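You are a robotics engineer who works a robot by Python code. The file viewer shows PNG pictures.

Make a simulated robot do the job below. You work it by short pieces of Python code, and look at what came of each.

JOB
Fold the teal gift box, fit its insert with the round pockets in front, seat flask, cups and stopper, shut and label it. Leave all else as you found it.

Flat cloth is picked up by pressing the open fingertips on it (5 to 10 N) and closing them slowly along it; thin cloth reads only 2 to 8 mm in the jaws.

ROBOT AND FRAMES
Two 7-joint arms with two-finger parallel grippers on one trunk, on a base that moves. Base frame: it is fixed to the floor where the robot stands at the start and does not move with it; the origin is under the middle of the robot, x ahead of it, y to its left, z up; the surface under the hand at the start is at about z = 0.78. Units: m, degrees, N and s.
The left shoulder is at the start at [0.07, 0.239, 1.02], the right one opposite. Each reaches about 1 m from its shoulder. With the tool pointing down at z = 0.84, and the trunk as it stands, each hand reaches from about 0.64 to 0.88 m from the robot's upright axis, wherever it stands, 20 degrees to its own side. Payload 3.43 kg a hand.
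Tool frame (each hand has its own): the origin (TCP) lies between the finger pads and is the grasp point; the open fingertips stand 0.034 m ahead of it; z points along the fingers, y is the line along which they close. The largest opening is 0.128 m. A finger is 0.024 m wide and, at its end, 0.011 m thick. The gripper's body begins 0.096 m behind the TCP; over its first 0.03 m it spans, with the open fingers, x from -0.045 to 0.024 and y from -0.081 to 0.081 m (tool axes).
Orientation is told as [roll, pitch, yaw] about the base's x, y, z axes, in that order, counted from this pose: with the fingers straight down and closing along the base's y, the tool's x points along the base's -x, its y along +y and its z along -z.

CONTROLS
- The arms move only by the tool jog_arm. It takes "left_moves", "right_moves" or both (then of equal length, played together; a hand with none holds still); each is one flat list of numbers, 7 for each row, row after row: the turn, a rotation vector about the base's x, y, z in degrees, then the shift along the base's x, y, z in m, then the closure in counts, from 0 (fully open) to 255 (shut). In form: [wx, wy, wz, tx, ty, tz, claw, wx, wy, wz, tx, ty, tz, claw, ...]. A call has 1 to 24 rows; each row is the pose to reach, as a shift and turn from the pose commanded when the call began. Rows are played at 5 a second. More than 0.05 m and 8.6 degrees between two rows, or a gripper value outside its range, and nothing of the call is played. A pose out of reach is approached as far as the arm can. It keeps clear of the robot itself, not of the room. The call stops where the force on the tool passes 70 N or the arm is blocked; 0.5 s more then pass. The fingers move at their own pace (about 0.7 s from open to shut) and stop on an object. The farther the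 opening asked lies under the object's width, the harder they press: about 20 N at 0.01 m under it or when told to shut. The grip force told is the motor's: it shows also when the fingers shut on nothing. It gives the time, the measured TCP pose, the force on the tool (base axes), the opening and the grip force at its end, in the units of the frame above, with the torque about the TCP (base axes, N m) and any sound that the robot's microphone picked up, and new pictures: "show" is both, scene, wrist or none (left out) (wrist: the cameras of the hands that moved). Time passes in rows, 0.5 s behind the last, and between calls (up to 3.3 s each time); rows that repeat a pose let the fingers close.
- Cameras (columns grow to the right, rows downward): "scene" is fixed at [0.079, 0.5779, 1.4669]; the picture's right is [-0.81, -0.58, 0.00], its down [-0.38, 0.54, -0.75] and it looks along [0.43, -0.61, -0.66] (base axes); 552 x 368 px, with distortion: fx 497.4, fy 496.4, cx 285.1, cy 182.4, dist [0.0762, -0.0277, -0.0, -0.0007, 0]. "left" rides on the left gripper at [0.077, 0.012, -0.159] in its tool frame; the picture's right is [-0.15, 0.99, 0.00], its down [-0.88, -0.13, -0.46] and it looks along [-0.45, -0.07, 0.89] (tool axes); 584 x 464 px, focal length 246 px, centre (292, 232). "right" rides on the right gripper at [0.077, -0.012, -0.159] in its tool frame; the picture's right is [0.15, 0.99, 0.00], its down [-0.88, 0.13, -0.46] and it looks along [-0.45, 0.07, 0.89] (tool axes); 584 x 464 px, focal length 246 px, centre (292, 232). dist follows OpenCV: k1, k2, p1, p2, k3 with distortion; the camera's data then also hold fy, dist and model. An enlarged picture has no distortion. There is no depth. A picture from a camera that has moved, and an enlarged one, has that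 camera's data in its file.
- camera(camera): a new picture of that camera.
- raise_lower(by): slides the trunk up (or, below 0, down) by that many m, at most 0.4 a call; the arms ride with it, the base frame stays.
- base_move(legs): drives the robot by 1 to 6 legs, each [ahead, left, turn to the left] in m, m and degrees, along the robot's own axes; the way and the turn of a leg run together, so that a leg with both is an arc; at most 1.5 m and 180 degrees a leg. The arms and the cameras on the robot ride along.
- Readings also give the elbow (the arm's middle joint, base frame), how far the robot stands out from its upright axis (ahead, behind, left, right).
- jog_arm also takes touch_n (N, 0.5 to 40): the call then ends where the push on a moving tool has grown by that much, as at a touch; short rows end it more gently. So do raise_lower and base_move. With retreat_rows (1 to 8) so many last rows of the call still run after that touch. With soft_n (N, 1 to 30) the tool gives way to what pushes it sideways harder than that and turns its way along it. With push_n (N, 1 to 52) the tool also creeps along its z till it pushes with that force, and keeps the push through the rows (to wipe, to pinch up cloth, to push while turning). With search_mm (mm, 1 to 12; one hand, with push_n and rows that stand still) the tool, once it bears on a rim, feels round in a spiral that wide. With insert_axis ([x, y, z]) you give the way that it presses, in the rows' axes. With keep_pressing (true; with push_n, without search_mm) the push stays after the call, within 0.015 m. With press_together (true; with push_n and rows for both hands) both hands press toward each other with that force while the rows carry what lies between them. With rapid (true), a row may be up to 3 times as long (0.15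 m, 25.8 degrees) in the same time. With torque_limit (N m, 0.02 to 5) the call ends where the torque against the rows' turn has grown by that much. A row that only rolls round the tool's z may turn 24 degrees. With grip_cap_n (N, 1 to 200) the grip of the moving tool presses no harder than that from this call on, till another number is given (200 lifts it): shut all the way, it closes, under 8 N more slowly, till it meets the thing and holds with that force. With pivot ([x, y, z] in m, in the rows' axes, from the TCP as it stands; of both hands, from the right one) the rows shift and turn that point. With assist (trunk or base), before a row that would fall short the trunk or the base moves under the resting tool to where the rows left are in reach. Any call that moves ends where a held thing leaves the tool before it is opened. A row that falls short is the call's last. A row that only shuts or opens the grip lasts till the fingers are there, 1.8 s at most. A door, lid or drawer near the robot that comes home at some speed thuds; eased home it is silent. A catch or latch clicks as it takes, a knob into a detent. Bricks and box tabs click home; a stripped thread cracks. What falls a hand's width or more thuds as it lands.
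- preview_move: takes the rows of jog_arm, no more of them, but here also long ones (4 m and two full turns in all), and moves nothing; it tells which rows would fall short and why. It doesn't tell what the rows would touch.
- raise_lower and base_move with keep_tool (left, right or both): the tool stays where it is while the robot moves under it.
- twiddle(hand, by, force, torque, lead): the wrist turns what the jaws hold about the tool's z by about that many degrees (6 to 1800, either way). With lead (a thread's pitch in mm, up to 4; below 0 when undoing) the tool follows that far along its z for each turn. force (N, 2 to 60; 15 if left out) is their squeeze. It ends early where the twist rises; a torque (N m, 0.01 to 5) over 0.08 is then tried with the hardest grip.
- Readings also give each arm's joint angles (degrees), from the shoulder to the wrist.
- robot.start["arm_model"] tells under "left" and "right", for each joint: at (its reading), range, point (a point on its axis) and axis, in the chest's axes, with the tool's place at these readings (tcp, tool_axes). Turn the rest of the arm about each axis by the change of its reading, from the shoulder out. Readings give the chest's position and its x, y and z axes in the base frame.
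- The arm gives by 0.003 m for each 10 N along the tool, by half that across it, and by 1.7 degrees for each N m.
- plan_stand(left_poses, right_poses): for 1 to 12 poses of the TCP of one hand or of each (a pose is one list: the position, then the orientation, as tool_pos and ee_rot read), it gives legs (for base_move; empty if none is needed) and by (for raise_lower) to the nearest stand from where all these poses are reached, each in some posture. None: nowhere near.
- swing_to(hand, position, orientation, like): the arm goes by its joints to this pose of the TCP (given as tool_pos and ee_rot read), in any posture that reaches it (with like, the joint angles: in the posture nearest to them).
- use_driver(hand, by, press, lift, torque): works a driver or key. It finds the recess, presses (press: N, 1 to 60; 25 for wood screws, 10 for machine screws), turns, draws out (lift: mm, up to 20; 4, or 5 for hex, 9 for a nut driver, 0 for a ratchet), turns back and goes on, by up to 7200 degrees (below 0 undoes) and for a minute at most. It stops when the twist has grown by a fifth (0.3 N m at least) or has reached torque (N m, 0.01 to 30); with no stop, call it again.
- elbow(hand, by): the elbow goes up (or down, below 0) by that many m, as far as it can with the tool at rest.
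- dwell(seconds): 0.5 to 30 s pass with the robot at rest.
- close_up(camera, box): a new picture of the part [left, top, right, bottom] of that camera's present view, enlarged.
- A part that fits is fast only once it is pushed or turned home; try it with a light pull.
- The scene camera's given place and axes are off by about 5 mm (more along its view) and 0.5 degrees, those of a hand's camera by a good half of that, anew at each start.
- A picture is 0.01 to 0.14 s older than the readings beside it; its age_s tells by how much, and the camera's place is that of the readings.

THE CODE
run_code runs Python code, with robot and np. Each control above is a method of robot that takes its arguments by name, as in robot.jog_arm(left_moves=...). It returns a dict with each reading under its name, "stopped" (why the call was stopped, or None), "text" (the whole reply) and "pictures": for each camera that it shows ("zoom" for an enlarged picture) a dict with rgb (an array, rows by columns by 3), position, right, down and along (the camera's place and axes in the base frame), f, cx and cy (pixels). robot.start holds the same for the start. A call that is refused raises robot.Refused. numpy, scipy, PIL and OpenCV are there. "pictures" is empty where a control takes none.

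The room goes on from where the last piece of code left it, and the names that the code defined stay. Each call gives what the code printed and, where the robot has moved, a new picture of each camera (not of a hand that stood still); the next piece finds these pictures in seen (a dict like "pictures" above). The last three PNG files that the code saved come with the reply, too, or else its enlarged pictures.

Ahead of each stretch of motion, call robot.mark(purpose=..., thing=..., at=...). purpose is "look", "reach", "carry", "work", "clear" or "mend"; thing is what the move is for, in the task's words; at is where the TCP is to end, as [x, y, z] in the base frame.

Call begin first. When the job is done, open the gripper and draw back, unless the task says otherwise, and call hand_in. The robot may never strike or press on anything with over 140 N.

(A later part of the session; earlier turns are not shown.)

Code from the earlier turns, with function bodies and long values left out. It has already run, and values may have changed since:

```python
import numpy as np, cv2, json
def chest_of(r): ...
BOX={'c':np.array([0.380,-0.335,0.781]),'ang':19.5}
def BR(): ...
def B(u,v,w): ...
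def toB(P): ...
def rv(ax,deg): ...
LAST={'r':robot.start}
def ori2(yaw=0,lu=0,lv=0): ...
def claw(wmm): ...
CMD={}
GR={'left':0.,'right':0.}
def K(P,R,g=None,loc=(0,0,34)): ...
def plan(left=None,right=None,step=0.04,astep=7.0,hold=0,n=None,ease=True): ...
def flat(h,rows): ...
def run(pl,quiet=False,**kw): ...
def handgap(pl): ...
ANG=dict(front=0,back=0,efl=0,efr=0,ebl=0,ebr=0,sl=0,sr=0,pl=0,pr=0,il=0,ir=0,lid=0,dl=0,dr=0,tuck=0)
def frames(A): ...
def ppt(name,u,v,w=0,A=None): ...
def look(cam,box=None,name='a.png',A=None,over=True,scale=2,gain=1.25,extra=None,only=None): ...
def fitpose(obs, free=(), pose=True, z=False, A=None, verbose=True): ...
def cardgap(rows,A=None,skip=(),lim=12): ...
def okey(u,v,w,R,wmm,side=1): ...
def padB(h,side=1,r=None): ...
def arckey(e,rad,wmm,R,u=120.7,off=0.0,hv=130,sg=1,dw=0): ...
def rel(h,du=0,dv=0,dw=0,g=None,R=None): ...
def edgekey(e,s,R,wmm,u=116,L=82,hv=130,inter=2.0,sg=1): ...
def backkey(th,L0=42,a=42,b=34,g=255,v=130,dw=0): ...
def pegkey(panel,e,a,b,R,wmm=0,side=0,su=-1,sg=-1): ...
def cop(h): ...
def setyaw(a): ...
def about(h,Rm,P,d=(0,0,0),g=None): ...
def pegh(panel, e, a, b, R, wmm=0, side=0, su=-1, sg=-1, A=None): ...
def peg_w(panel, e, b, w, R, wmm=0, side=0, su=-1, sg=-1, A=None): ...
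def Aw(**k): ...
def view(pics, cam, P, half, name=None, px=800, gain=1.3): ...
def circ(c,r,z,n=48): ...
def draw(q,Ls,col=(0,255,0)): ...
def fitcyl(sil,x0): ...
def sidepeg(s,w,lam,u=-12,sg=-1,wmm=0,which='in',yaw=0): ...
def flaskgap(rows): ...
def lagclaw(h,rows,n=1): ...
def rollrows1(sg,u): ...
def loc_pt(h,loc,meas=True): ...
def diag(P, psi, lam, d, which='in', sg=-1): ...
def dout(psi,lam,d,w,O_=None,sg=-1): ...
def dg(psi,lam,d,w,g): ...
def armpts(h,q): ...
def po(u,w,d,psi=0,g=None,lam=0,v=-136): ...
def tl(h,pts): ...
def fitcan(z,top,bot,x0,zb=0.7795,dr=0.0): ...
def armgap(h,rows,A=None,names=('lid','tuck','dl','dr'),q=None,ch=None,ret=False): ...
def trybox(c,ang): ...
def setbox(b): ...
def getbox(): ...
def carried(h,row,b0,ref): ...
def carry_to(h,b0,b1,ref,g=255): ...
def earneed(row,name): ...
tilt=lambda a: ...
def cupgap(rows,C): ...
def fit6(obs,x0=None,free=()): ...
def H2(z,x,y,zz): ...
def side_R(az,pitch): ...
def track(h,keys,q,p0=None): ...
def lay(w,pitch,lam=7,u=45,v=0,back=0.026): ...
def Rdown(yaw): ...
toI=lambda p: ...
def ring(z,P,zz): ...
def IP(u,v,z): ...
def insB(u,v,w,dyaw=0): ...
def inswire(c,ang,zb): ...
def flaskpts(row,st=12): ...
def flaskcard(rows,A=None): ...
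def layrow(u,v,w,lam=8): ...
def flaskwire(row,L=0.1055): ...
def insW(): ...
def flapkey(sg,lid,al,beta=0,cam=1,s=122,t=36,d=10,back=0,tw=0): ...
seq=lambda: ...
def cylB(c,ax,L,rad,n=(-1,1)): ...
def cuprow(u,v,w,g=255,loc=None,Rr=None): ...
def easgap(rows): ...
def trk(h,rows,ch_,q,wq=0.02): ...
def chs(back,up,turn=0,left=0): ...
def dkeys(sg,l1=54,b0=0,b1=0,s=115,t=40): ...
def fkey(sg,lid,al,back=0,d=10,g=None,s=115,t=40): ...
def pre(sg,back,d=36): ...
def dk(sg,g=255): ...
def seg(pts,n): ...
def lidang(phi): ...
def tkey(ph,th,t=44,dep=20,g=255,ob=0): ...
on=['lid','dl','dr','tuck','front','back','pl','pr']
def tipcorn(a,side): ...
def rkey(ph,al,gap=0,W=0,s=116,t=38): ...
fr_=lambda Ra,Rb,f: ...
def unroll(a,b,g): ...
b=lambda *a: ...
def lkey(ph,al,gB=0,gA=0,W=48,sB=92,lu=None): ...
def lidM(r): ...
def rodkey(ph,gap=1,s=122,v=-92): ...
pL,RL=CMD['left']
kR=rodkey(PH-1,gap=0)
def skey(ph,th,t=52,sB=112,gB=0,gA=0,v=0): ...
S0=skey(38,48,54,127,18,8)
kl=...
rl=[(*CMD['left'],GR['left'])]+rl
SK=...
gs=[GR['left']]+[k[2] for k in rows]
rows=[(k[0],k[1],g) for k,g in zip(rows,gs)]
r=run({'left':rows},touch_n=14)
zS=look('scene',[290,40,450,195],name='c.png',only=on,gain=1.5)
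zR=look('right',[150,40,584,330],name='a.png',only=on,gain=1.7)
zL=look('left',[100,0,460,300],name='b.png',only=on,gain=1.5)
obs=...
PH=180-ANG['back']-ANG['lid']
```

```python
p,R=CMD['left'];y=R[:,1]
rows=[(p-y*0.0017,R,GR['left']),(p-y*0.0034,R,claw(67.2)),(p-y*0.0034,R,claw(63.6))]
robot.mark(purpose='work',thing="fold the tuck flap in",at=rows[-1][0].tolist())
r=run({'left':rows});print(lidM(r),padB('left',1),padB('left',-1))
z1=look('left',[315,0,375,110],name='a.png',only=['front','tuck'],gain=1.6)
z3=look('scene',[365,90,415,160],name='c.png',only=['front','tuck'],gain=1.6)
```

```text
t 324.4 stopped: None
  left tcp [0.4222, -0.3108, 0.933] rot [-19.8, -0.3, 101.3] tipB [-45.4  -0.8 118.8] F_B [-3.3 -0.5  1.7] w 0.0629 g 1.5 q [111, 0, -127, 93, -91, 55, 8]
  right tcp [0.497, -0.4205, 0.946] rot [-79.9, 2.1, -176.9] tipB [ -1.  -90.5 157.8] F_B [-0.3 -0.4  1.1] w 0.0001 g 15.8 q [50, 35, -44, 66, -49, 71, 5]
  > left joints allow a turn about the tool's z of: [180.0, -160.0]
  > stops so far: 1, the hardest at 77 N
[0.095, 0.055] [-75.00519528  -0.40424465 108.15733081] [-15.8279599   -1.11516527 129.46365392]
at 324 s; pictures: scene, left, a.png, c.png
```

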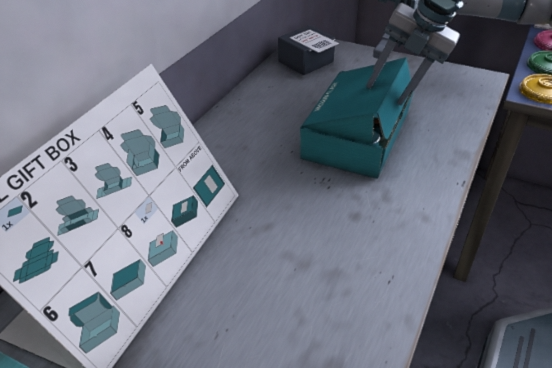

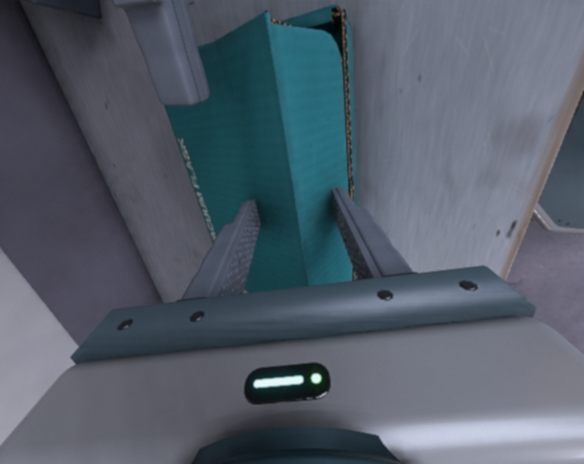

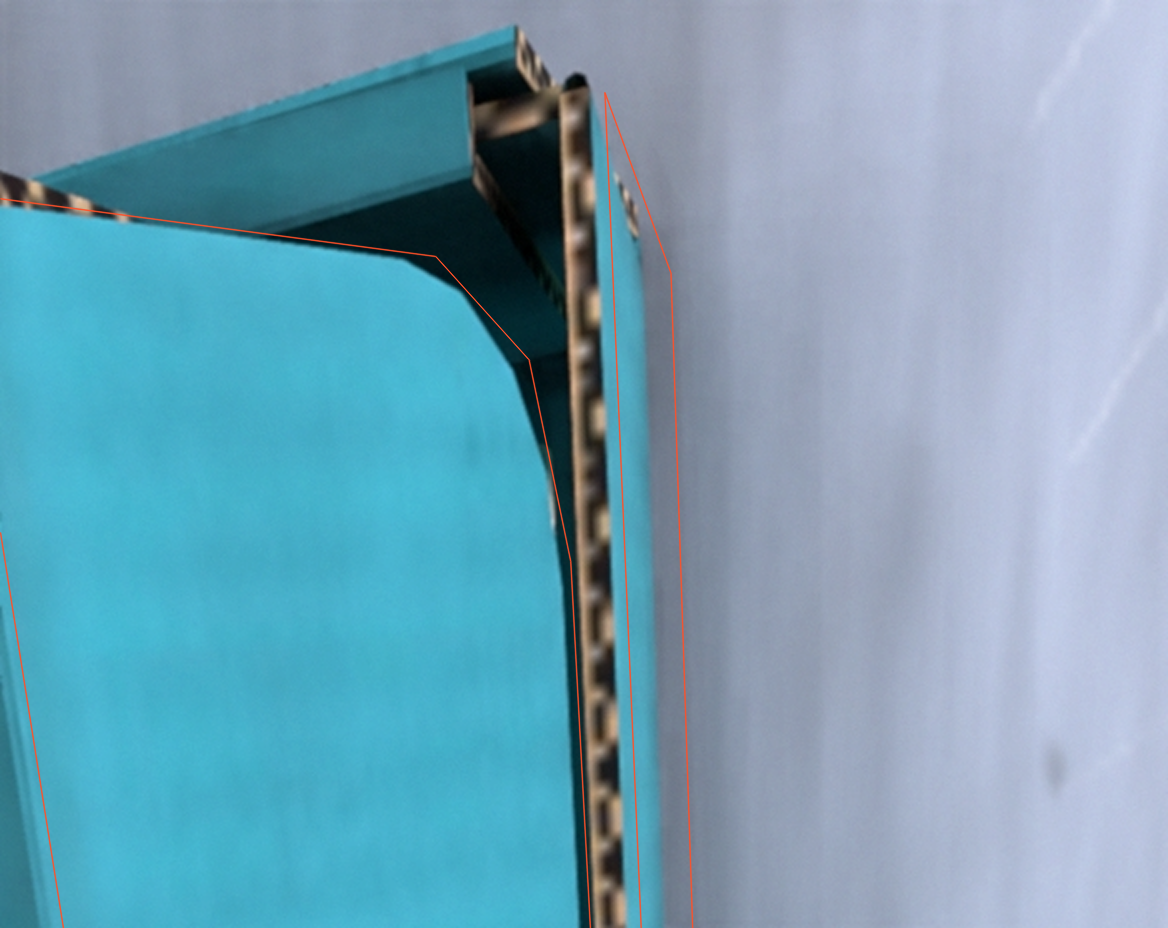

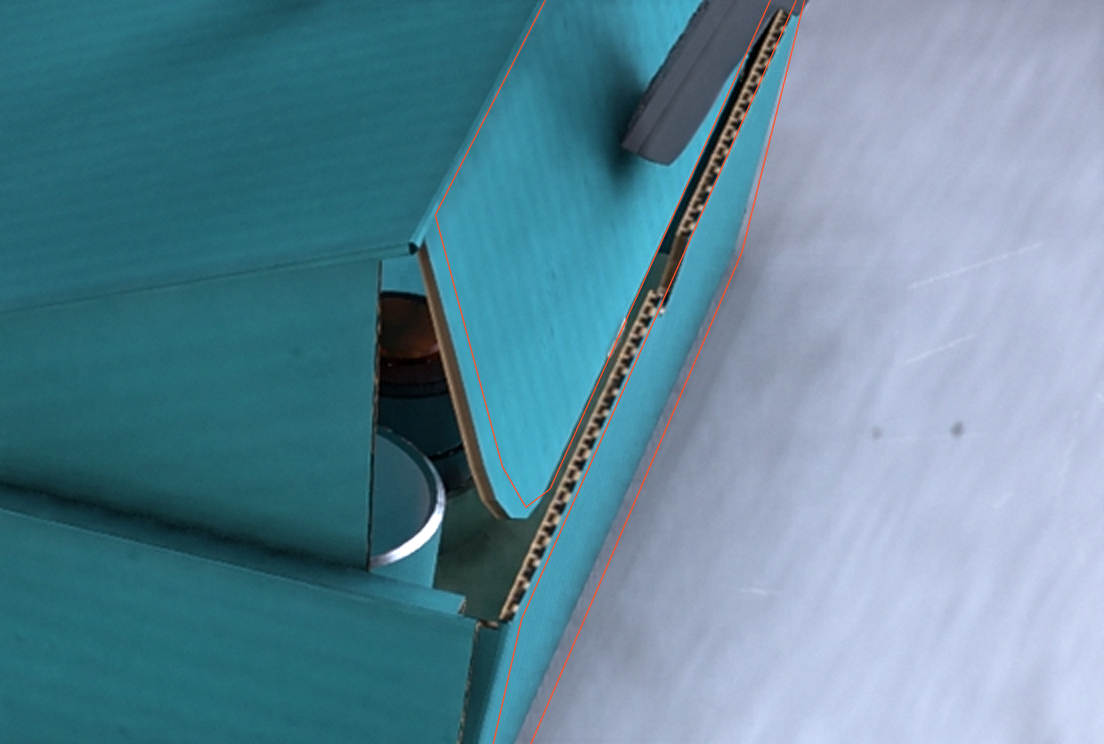

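```python
BOX['c']=BOX['c']+b(5,0,0)
Hn=ppt('lid',164.6,0,-1.5)
rows=[about('left',rv('v',-a),Hn,d=(0.45*a,0,0)) for a in (1.3,2.6,4)]
robot.mark(purpose='work',thing="tuck flap in behind the front wall",at=rows[-1][0].tolist())
r=run({'left':rows},touch_n=8);print(lidM(r),padB('left',1),padB('left',-1))
z1=look('left',[315,0,375,110],name='a.png',over=False,gain=1.6)
z3=look('scene',[365,90,415,160],name='c.png',over=False,gain=1.6)
```

```text
t 325.8 stopped: stopped in row 3 (left hand): the force on the tool changed by as much as was asked; the commanded pose now lies on the row's line, as far along as the tool got
  left tcp [0.4218, -0.3131, 0.9285] rot [-22.8, -0.4, 101.3] tipB [-49.6  -2.9 115. ] F_B [-3.4  0.4  2.9] w 0.0655 g 4.1 q [111, 0, -128, 96, -96, 54, 14]
  right tcp [0.4972, -0.4205, 0.946] rot [-79.9, 2.1, -176.9] tipB [ -5.8 -90.6 157.8] F_B [-1.  -0.7 -0.3] w 0.0001 g 15.8 q [50, 35, -44, 66, -49, 71, 5]
  > left joints allow a turn about the tool's z of: [180.0, -160.0]
  > stops so far: 1, the hardest at 77 N
  > stopped in row 3 (left hand): the force on the tool changed by as much as was asked; the commanded pose now lies on the row's line, as far along as the tool got
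[0.23, -0.089] [-79.81120173  -2.49921439 102.26659048] [-19.43405663  -3.28793078 127.64824284]
at 326 s; pictures: scene, left, a.png, c.png
```

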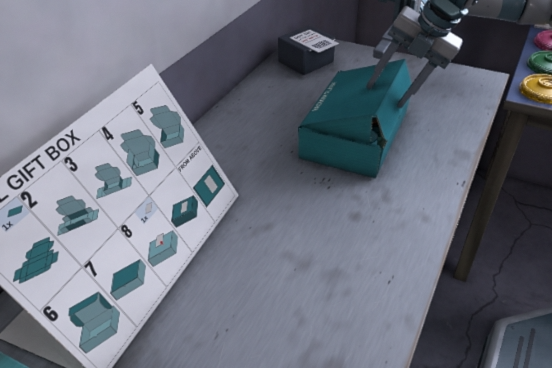

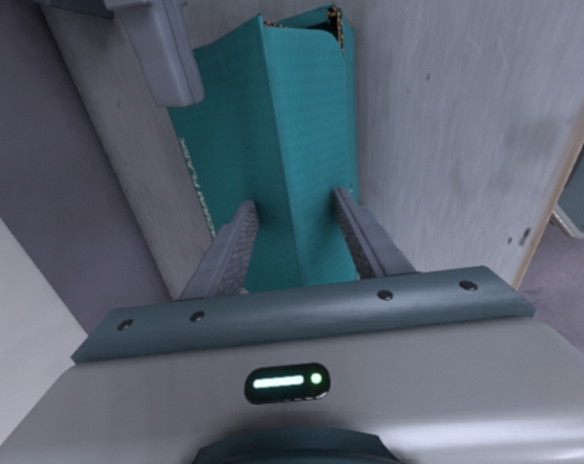

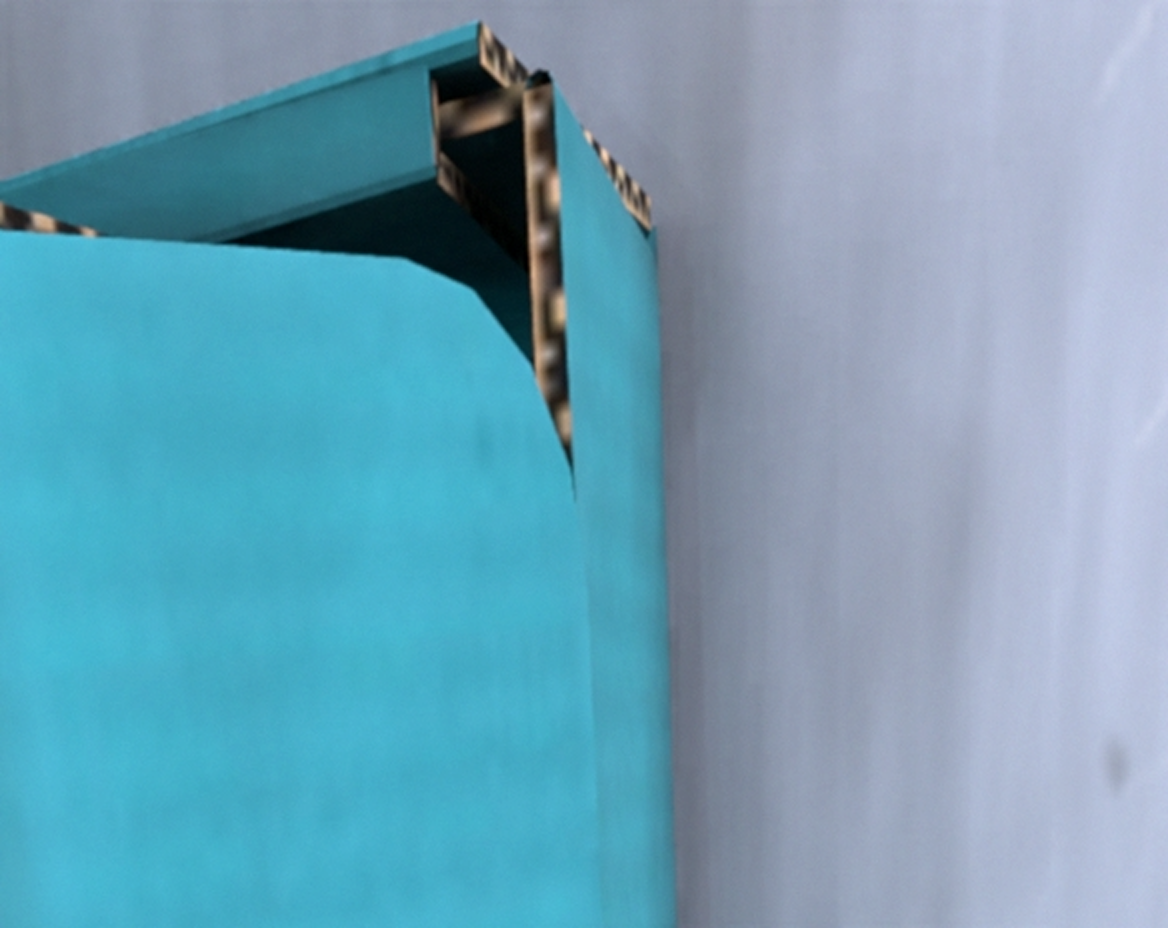

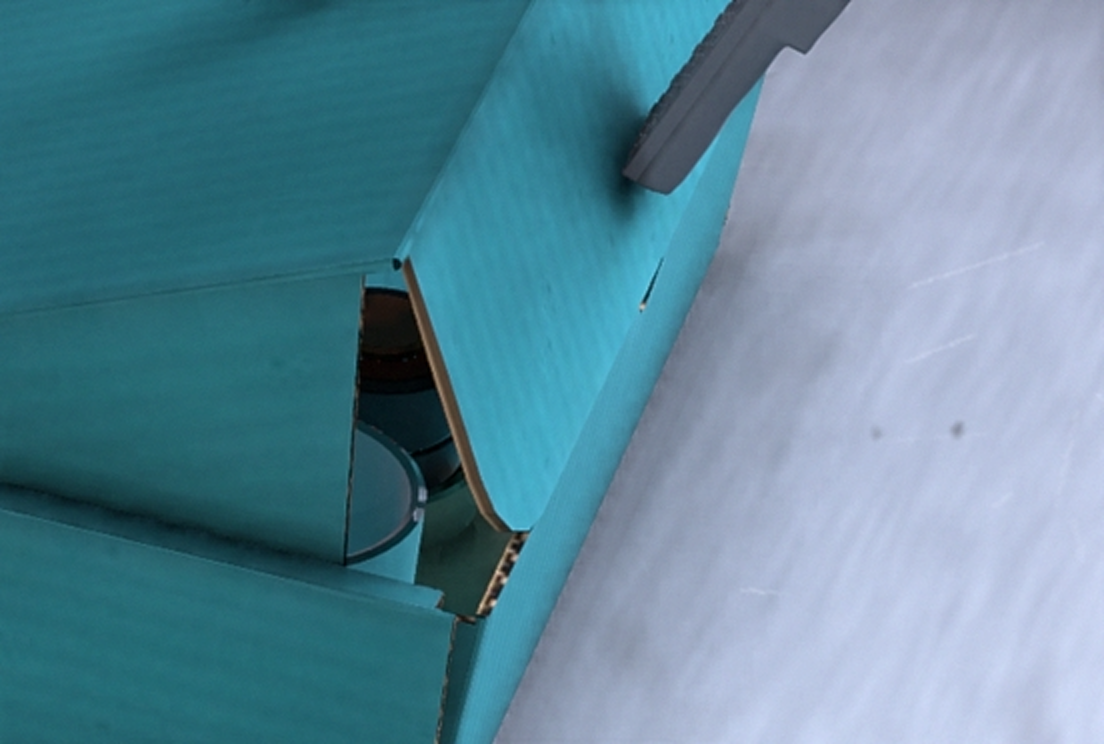

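```python
zS=look('scene',[285,40,445,195],name='c.png',over=False,gain=1.5)
zR=look('right',[150,40,584,330],name='a.png',over=False,gain=1.7)
zL=look('left',[100,0,460,300],name='b.png',over=False,gain=1.5)
```

```text
at 326 s; pictures: c.png, a.png, b.png
```

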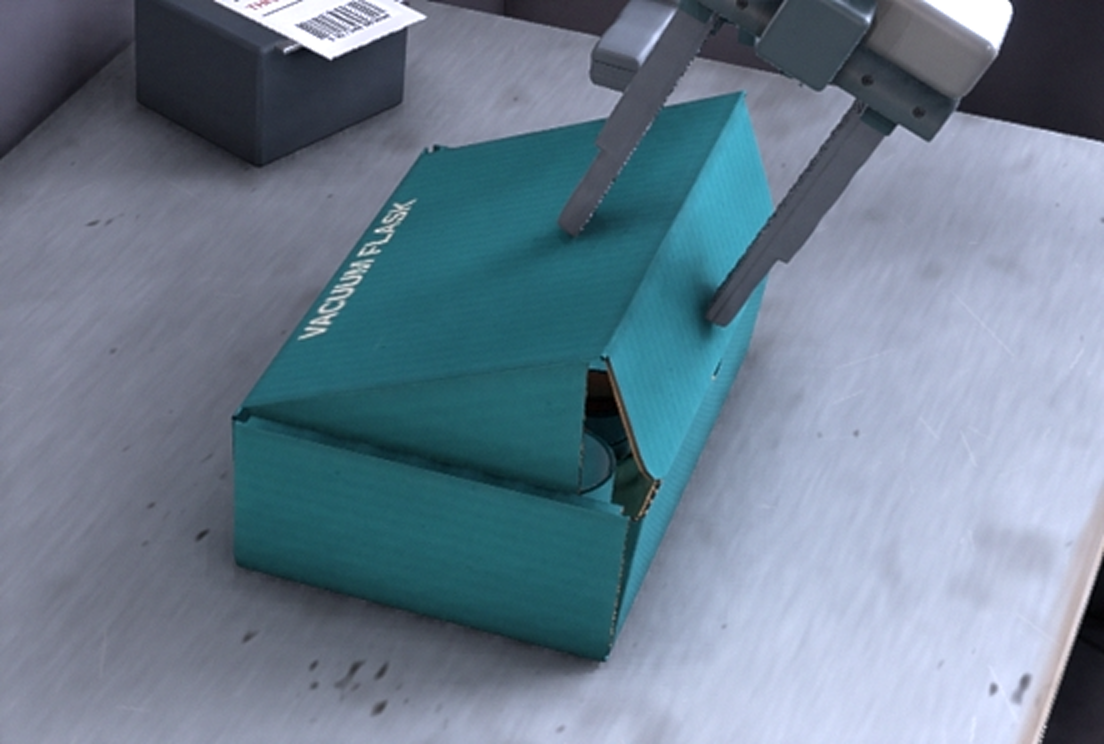

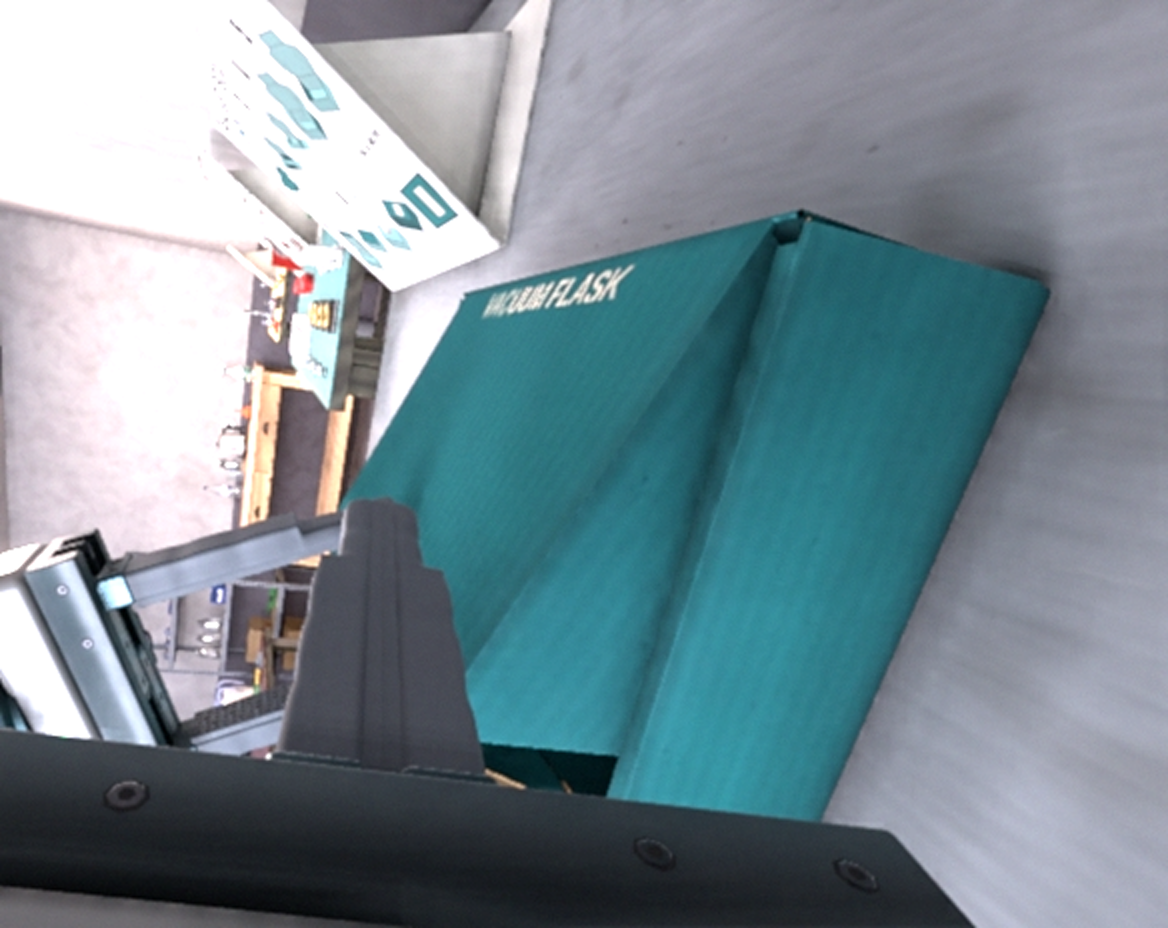

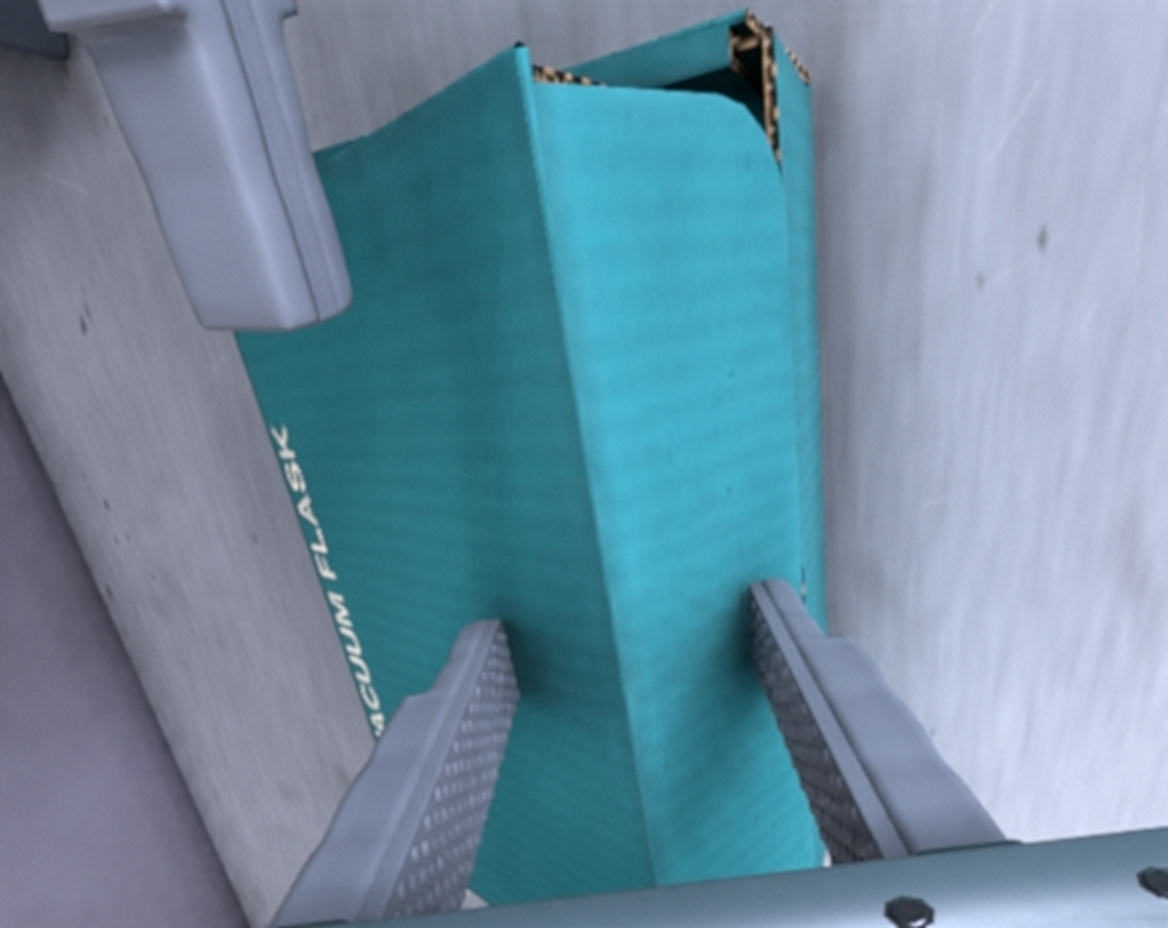

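```python
obs=[(zS,234,417,'back',164.6,130,-1.5),(zS,235,564,'sl',88,133.3,-2.6),(zS,603,660,'sl',-88,133.3,-2.6),(zS,637,517,'front',-164.6,130,-1.3),(zS,603,359,'lid',334,122,-1.5),(zS,742,93,'lid',334,-122,-2.6),(zS,656,481,'tuck',404.6,106.9,-1.3),
(zR,803,213,'back',164.6,-130,-1.5),(zR,1050,288,'sr',88,-133.3,-2.6),(zR,464,295,'back',164.6,130,-1.5),
(zL,520,45,'lid',334,-122,-1.5),(zL,767,30,'front',-164.6,-130,-1.3),(zL,749,12,'sr',-88,-211.5,-1.3),(zL,786,205,'tuck',406,-98,-2.6)]
fitpose(obs,free=('lid','back','front','tuck'));PH=180-ANG['back']-ANG['lid'];Hn=ppt('lid',164.6,0,-1.5);print(PH,Hn,'wall',ppt('front',-164.6,0,0),'tip',ppt('tuck',406,0,-2.6))
print(padB('left',1),padB('left',-1))
zp=np.array([0.3,0.85,-0.43]);zp/=np.linalg.norm(zp);xp=np.array([1.,0,0]);xp-=zp*(xp@zp);xp/=np.linalg.norm(xp);RH=BR()@np.c_[xp,np.cross(zp,xp),zp]
Rb=BR().T@RH;Q=np.vstack([tipcorn(0,1),tipcorn(0,-1)])[::2]@Rb.T;print(Q.round(1))
# lowest tip edge crosses the hinge ridge
def hkey(dz,s=5):
    T=frames(ANG)['lid'];n=-T[:3,2];q=Q[np.argmin(Q@n)];P=(T@np.array([164.6+s,-25,-2.6,1]))[:3]+[0,0,dz]
    return (B(*(P-q)),RH,255)
k=hkey(0,12);print(toB(k[0]).round(),(toB(k[0])+Q).round());cardgap([hkey(25,12),hkey(6,12),k],lim=14)
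rr=plan(right=[(hkey(50,12)[0]+b(-25,-30,0),RH,255),hkey(14,12),hkey(5,12)],step=0.03)['right'];cardgap(rr,lim=14);print(handgap({'right':rr}))
print([(x[0].round().astype(int).tolist(),round(x[1])) for x in trk('right',rr,chest_of(LAST['r']),LAST['r']['right_joint angles'])])
print(robot.preview_move(right_moves=flat('right',rr+[hkey(-4,12)]))['text'][-300:])
```

```text
box [ 0.4864 -0.296   0.7822] 11.52 {'lid': np.float64(69.4), 'back': np.float64(87.2), 'front': np.float64(87.1), 'tuck': np.float64(91.8)} res mm [ 0.8  0.6 -0.3  0.7  2.6  1.6  0.5 -0.5  0.5 -0.9  1.  -2.  -0.1  0.9
  1.3 -1.3  3.4 -2.3  1.4 -0.8  1.6  1.2  0.   1.3  1.7  1.8  0.3  0.5]
23.366192968504578 [90.12163269  0.         76.70668209] wall [-88.69665099   0.          76.77768561] tip [-92.87486268   0.          77.33689347]
[-83.74245822  -3.44342779 102.26659048] [-23.3615255   -3.84924457 127.64824284]
[[ -1.2  32.2 -16.3]
 [ -1.2  27.2 -26.1]
 [ 21.7  25.7 -13. ]
 [ 21.7  20.8 -22.8]
 [ -1.2  32.2 -16.3]
 [ -1.2  37.1  -6.5]
 [ 21.7  25.7 -13. ]
 [ 21.7  30.7  -3.2]]
[ 81. -52. 109.] [[ 80. -20.  92.]
 [ 80. -25.  82.]
 [102. -26.  96.]
 [102. -31.  86.]
 [ 80. -20.  92.]
 [ 80. -15. 102.]
 [102. -26.  96.]
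 [102. -22. 105.]]
  row 1 {'back': 12, 'lid': 5}
  row 2 {'back': 6, 'lid': 0, 'dr': 13}
  row 5 {'back': 11, 'lid': 5}
[64, 64, 72, 76, 75, 80]
[([51, 34, -45, 66, -52, 68, 7], 0), ([55, 33, -49, 66, -59, 63, 11], 0), ([58, 31, -52, 66, -65, 59, 15], 0), ([59, 28, -53, 62, -66, 58, 13], 0), ([59, 25, -54, 57, -66, 58, 10], 0), ([58, 24, -53, 55, -66, 58, 9], 0)]
every row is in reach
at 326 s; pictures: scene
```

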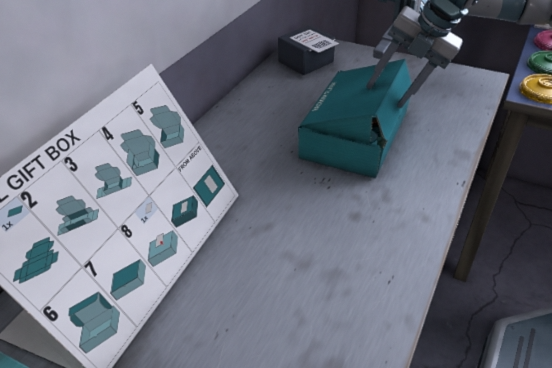

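```python
rr=plan(right=[(hkey(50,9)[0]+b(-25,-30,0),RH,255),hkey(14,9),hkey(5,9)],step=0.03)['right']+[hkey(0,9),hkey(-4.5,9)]
robot.mark(purpose='work',thing='hold the box by its hinge',at=rr[-1][0].tolist())
r=run({'right':rr});print(lidM(r))
```

```text
t 328.0 stopped: None
  left tcp [0.4221, -0.313, 0.929] rot [-22.5, -0.1, 101.3] tipB [-53.4  -3.8 115.4] F_B [-1.8 -0.8  1.6] w 0.0649 g 2.9 q [111, 0, -128, 96, -96, 54, 13]
  right tcp [0.5776, -0.3306, 0.8905] rot [-64.3, 8.6, 177.1] tipB [ 92.2 -22.9  93.7] F_B [-0.3 -0.6  6.7] w 0.0001 g 15.3 q [59, 23, -53, 53, -66, 60, 6]
  > right joints allow a turn about the tool's z of: [210.0, -180.0]
  > stops so far: 1, the hardest at 77 N
[0.139, 0.058]
at 328 s; pictures: scene, right
```

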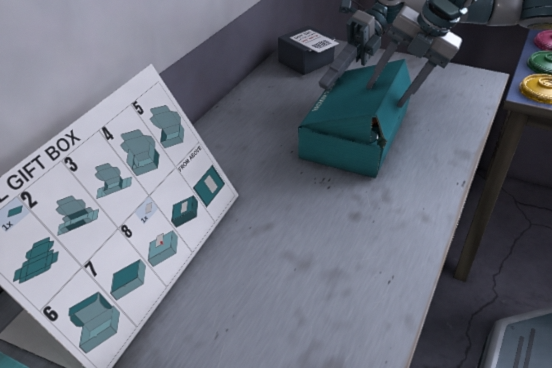

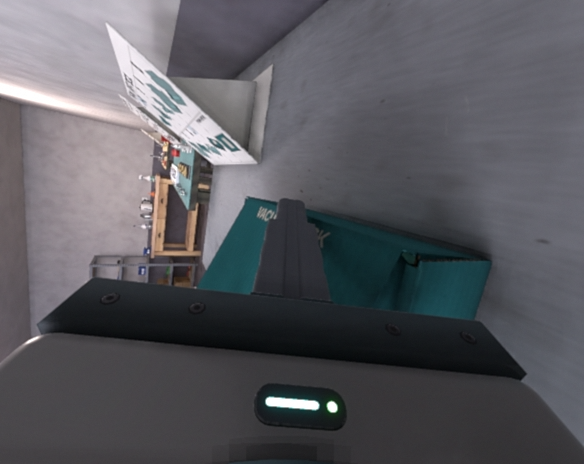

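```python
from scipy.optimize import brentq
def skeyW(ph,th,t,W=63.6,gB=0):
    def f(s): skey(ph,th,t,s,gB);return skey.info[0]-W
    s=brentq(f,80,160,xtol=0.2);k=skey(ph,th,t,s,gB,v=-2);skeyW.s=s;return (k[0],k[1],GR['left'])
rows=[]
for a in ((25,92.5,45),(26.7,95,45),(27,100,45.5),(26.7,105,46)):
    rows.append(skeyW(*a));print(round(skeyW.s),skey.info,toB(rows[-1][0]).round(1))
print(toB(CMD['left'][0]).round(1))
kH=hkey(-6,9)
robot.mark(purpose='work',thing="fold the tuck flap in",at=rows[-1][0].tolist())
r=run({'left':rows,'right':[kH]*len(rows)});print(lidM(r),padB('left',1),padB('left',-1))
z1=look('left',[315,0,375,110],name='a.png',only=['front'],gain=1.6)
z3=look('scene',[365,90,415,160],name='c.png',only=['front'],gain=1.6)
```

```text
125 (np.float64(63.6), np.float64(21.5), array([-82.,  -2., 107.])) [-64.5  -2.  150.4]
123 (np.float64(63.6), np.float64(19.7), array([-79.,  -2., 111.])) [-60.4  -2.  154.1]
119 (np.float64(63.6), np.float64(19.4), array([-75.,  -2., 110.])) [-56.5  -2.  153.1]
114 (np.float64(63.6), np.float64(19.4), array([-72.,  -2., 108.])) [-52.9  -2.  150.6]
[-66.7  -3.8 146.3]
t 329.0 stopped: stopped in row 4 (left hand): the held thing left the tool; the commanded pose is now the measured one
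  left tcp [0.426, -0.3101, 0.9335] rot [-19.7, 0.3, 101.2] tipB [-50.6  -1.9 119.3] F_B [-2.1  1.6  2.5] w 0.0643 g 1.0 q [111, 1, -127, 94, -92, 55, 8]
  right tcp [0.58, -0.3314, 0.8882] rot [-65.0, 8.6, 176.9] tipB [ 94.5 -24.1  91.8] F_B [-1.6 -1.2  4. ] w 0.0001 g 15.6 q [59, 23, -53, 53, -65, 60, 5]
  > left joints allow a turn about the tool's z of: [170.0, -160.0]
  > right joints allow a turn about the tool's z of: [210.0, -180.0]
  > stops so far: 1, the hardest at 77 N
  > stopped in row 4 (left hand): the held thing left the tool; the commanded pose is now the measured one
[0.309, 0.032] [-80.82183962  -1.83454403 108.45297626] [-20.28558195  -2.05591298 130.12790426]
at 329 s; pictures: scene, left, a.png, c.png
```

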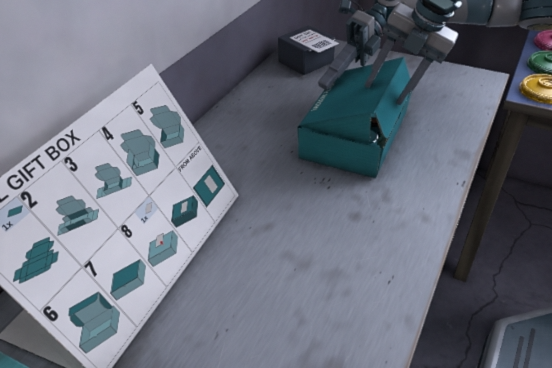

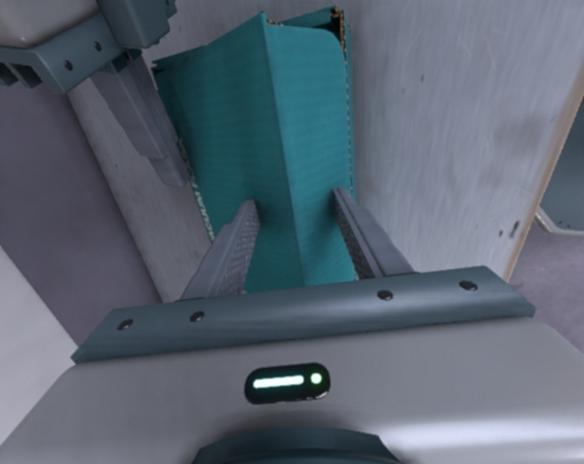

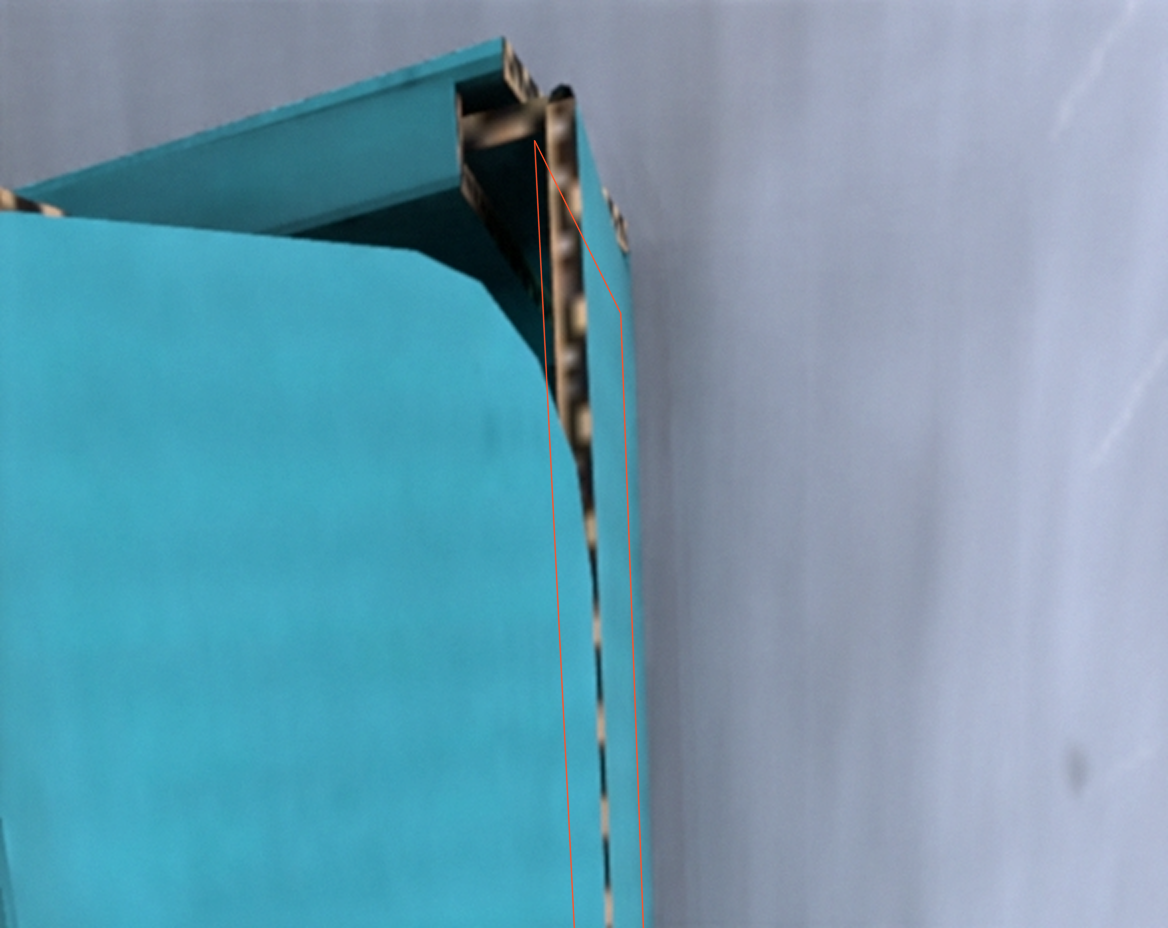

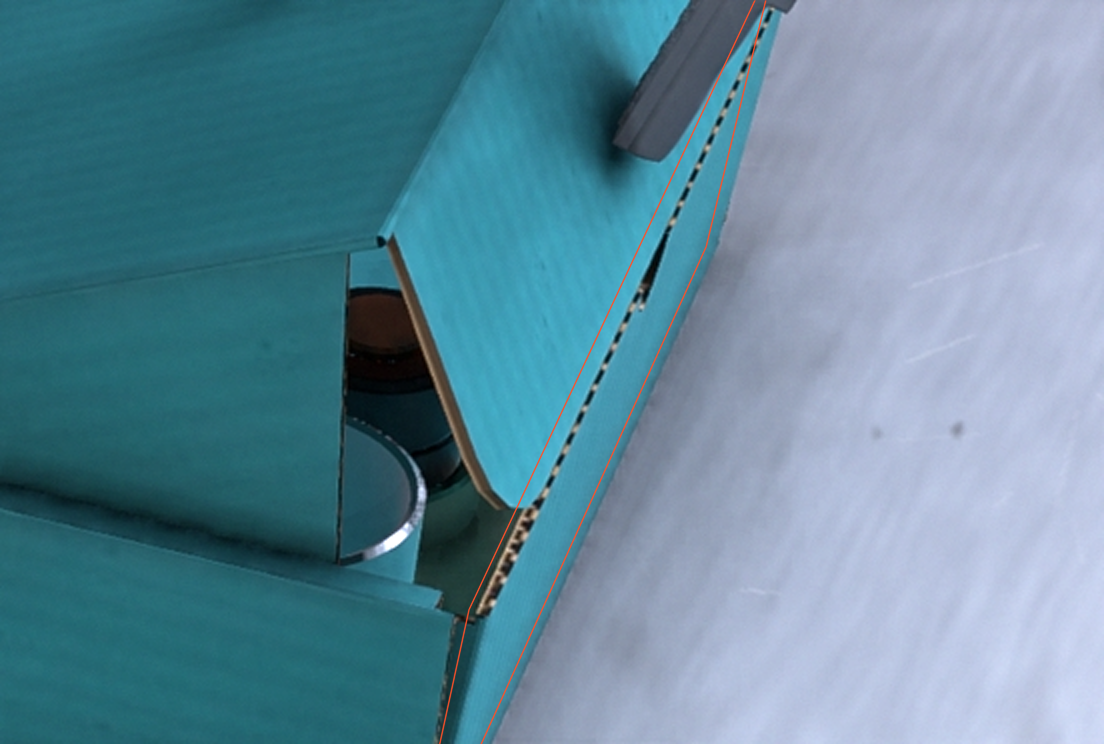

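```python
kH=hkey(-6,11)
rows=[(*CMD['left'],GR['left'])]+[skeyW(*a) for a in ((26.7,99,45.5),(26.7,103,46),(26.5,106,46))]
r=run({'left':rows,'right':[kH]*len(rows)});print(lidM(r),padB('left',1),padB('left',-1))
z1=look('left',[315,0,375,110],name='a.png',only=['front'],gain=1.6)
z3=look('scene',[365,90,415,160],name='c.png',only=['front'],gain=1.6)
```

```text
t 330.3 stopped: None
  left tcp [0.4341, -0.3086, 0.9335] rot [-19.0, -0.3, 101.5] tipB [-42.7  -1.7 119.2] F_B [-5.5  0.3  2.2] w 0.0648 g 2.1 q [110, 1, -126, 91, -90, 56, 5]
  right tcp [0.5792, -0.3302, 0.8886] rot [-64.3, 8.5, 175.5] tipB [ 94.6 -23.2  91.8] F_B [ 5.5 -2.5  7.3] w 0.0001 g 15.5 q [58, 24, -54, 55, -66, 57, 8]
  > left joints allow a turn about the tool's z of: [170.0, -170.0]
  > right joints allow a turn about the tool's z of: [210.0, -180.0]
  > stops so far: 1, the hardest at 77 N
[0.126, 0.068] [-73.34286601  -1.63232015 108.60454549] [-12.07329763  -1.76088992 129.70107271]
at 330 s; pictures: scene, left, a.png, c.png
```

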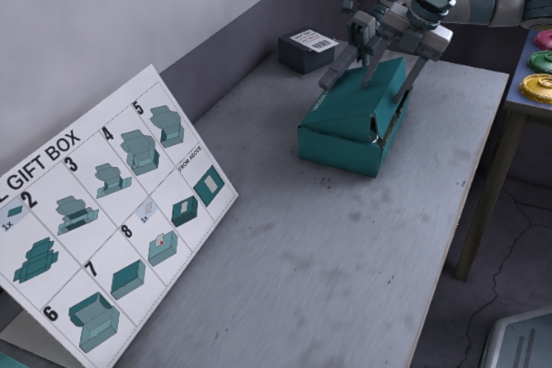

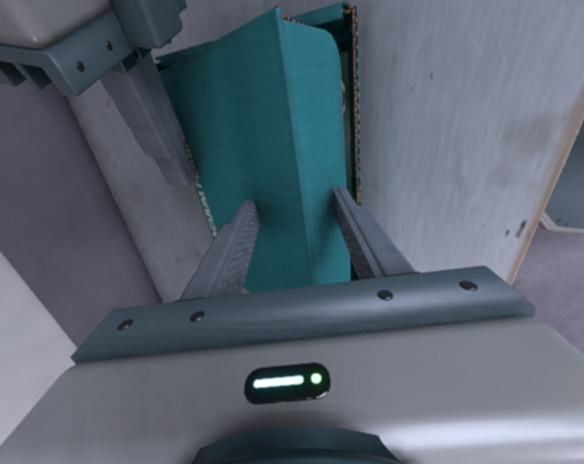

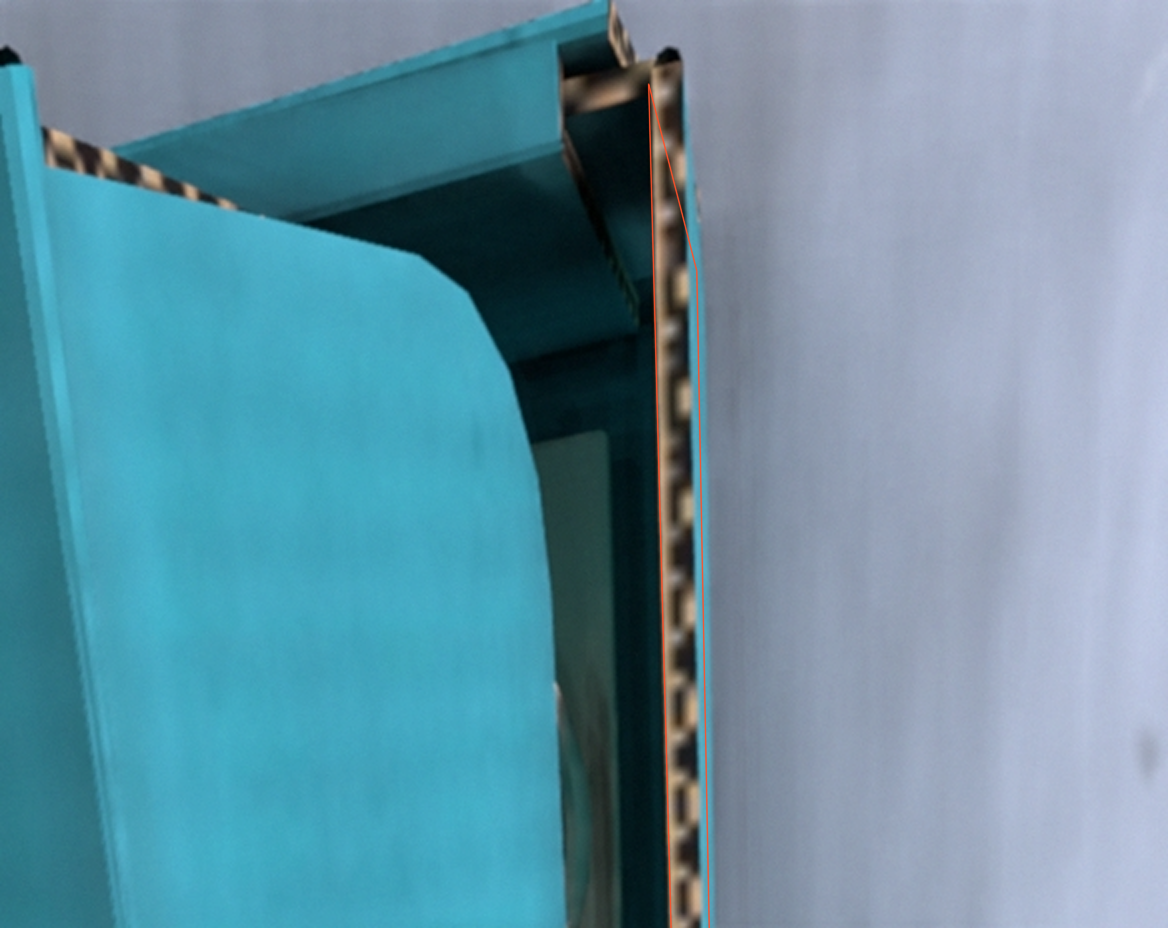

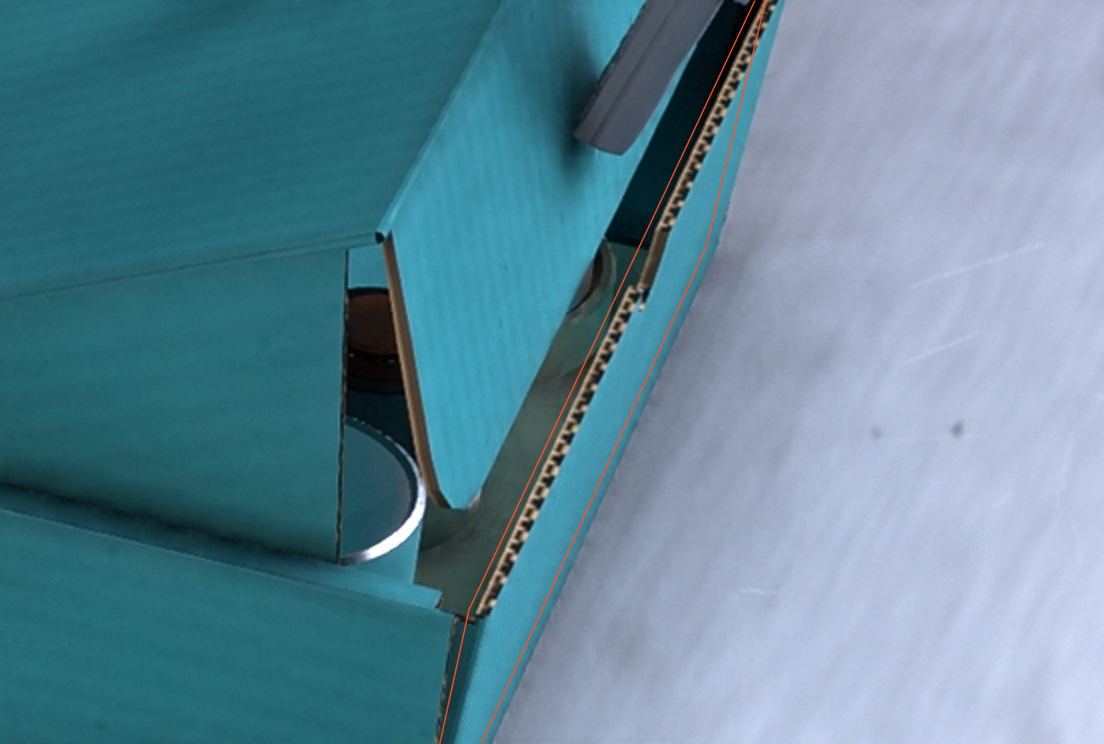

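```python
def bkey(ph,lam,W,sB=116,dz=0):
    T=frames(Aw(lid=lidang(ph)))['lid'];P=(T@np.array([164.6+sB,-2,-2.6,1]))[:3]+[0,0,dz]
    return K(B(*P),ori2(90,-lam,0),claw(W),loc=(0,-W/2,34))
g0=GR['left']
rows=[skeyW(24,105,46),skeyW(21.5,104,46),skeyW(19,103,46)];sB=skeyW.s;print(sB,skey.info)
P3=[(18,21,70),(16,14,77),(13,9,82),(9,5,82),(5,2,82),(2,1,82)]
r3=[bkey(*a,sB=sB) for a in P3];gs=[g0]+[k[2] for k in r3];r3=[(k[0],k[1],g) for k,g in zip(r3,gs)]
cardgap([rows[-1]],A=Aw(lid=lidang(19),tuck=103),lim=12);
for a,k in zip(P3,r3): cardgap([k],A=Aw(lid=lidang(a[0]),tuck=90+a[0]*0.3),skip=('lid',),lim=8)
robot.mark(purpose='work',thing="shut the lid",at=r3[-1][0].tolist())
r=run({'left':rows},touch_n=14);print(lidM(r))
z3=look('scene',[365,90,415,160],name='c.png',only=['front'],gain=1.6)
```

```text
116.29106348342093 (np.float64(63.7), np.float64(27.5), array([-76.,  -2.,  86.]))
  row 0 {'front': 5, 'lid': 0, 'tuck': 0}
  row 0 {'tuck': 1}
t 331.8 stopped: None
  left tcp [0.4239, -0.3104, 0.9146] rot [-27.0, -0.1, 101.5] tipB [-48.7  -1.5 102.1] F_B [-3.4  0.1  2.2] w 0.0646 g 0.7 q [109, 0, -128, 98, -105, 57, 21]
  right tcp [0.5781, -0.3314, 0.8869] rot [-64.3, 8.5, 175.6] tipB [ 93.3 -24.1  90.1] F_B [ 3.8 -2.3  6.6] w 0.0001 g 16.3 q [58, 24, -54, 55, -66, 58, 8]
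  > left joints allow a turn about the tool's z of: [190.0, -200.0]
  > stops so far: 1, the hardest at 77 N
[0.339, 0.047]
at 332 s; pictures: scene, left, c.png
```

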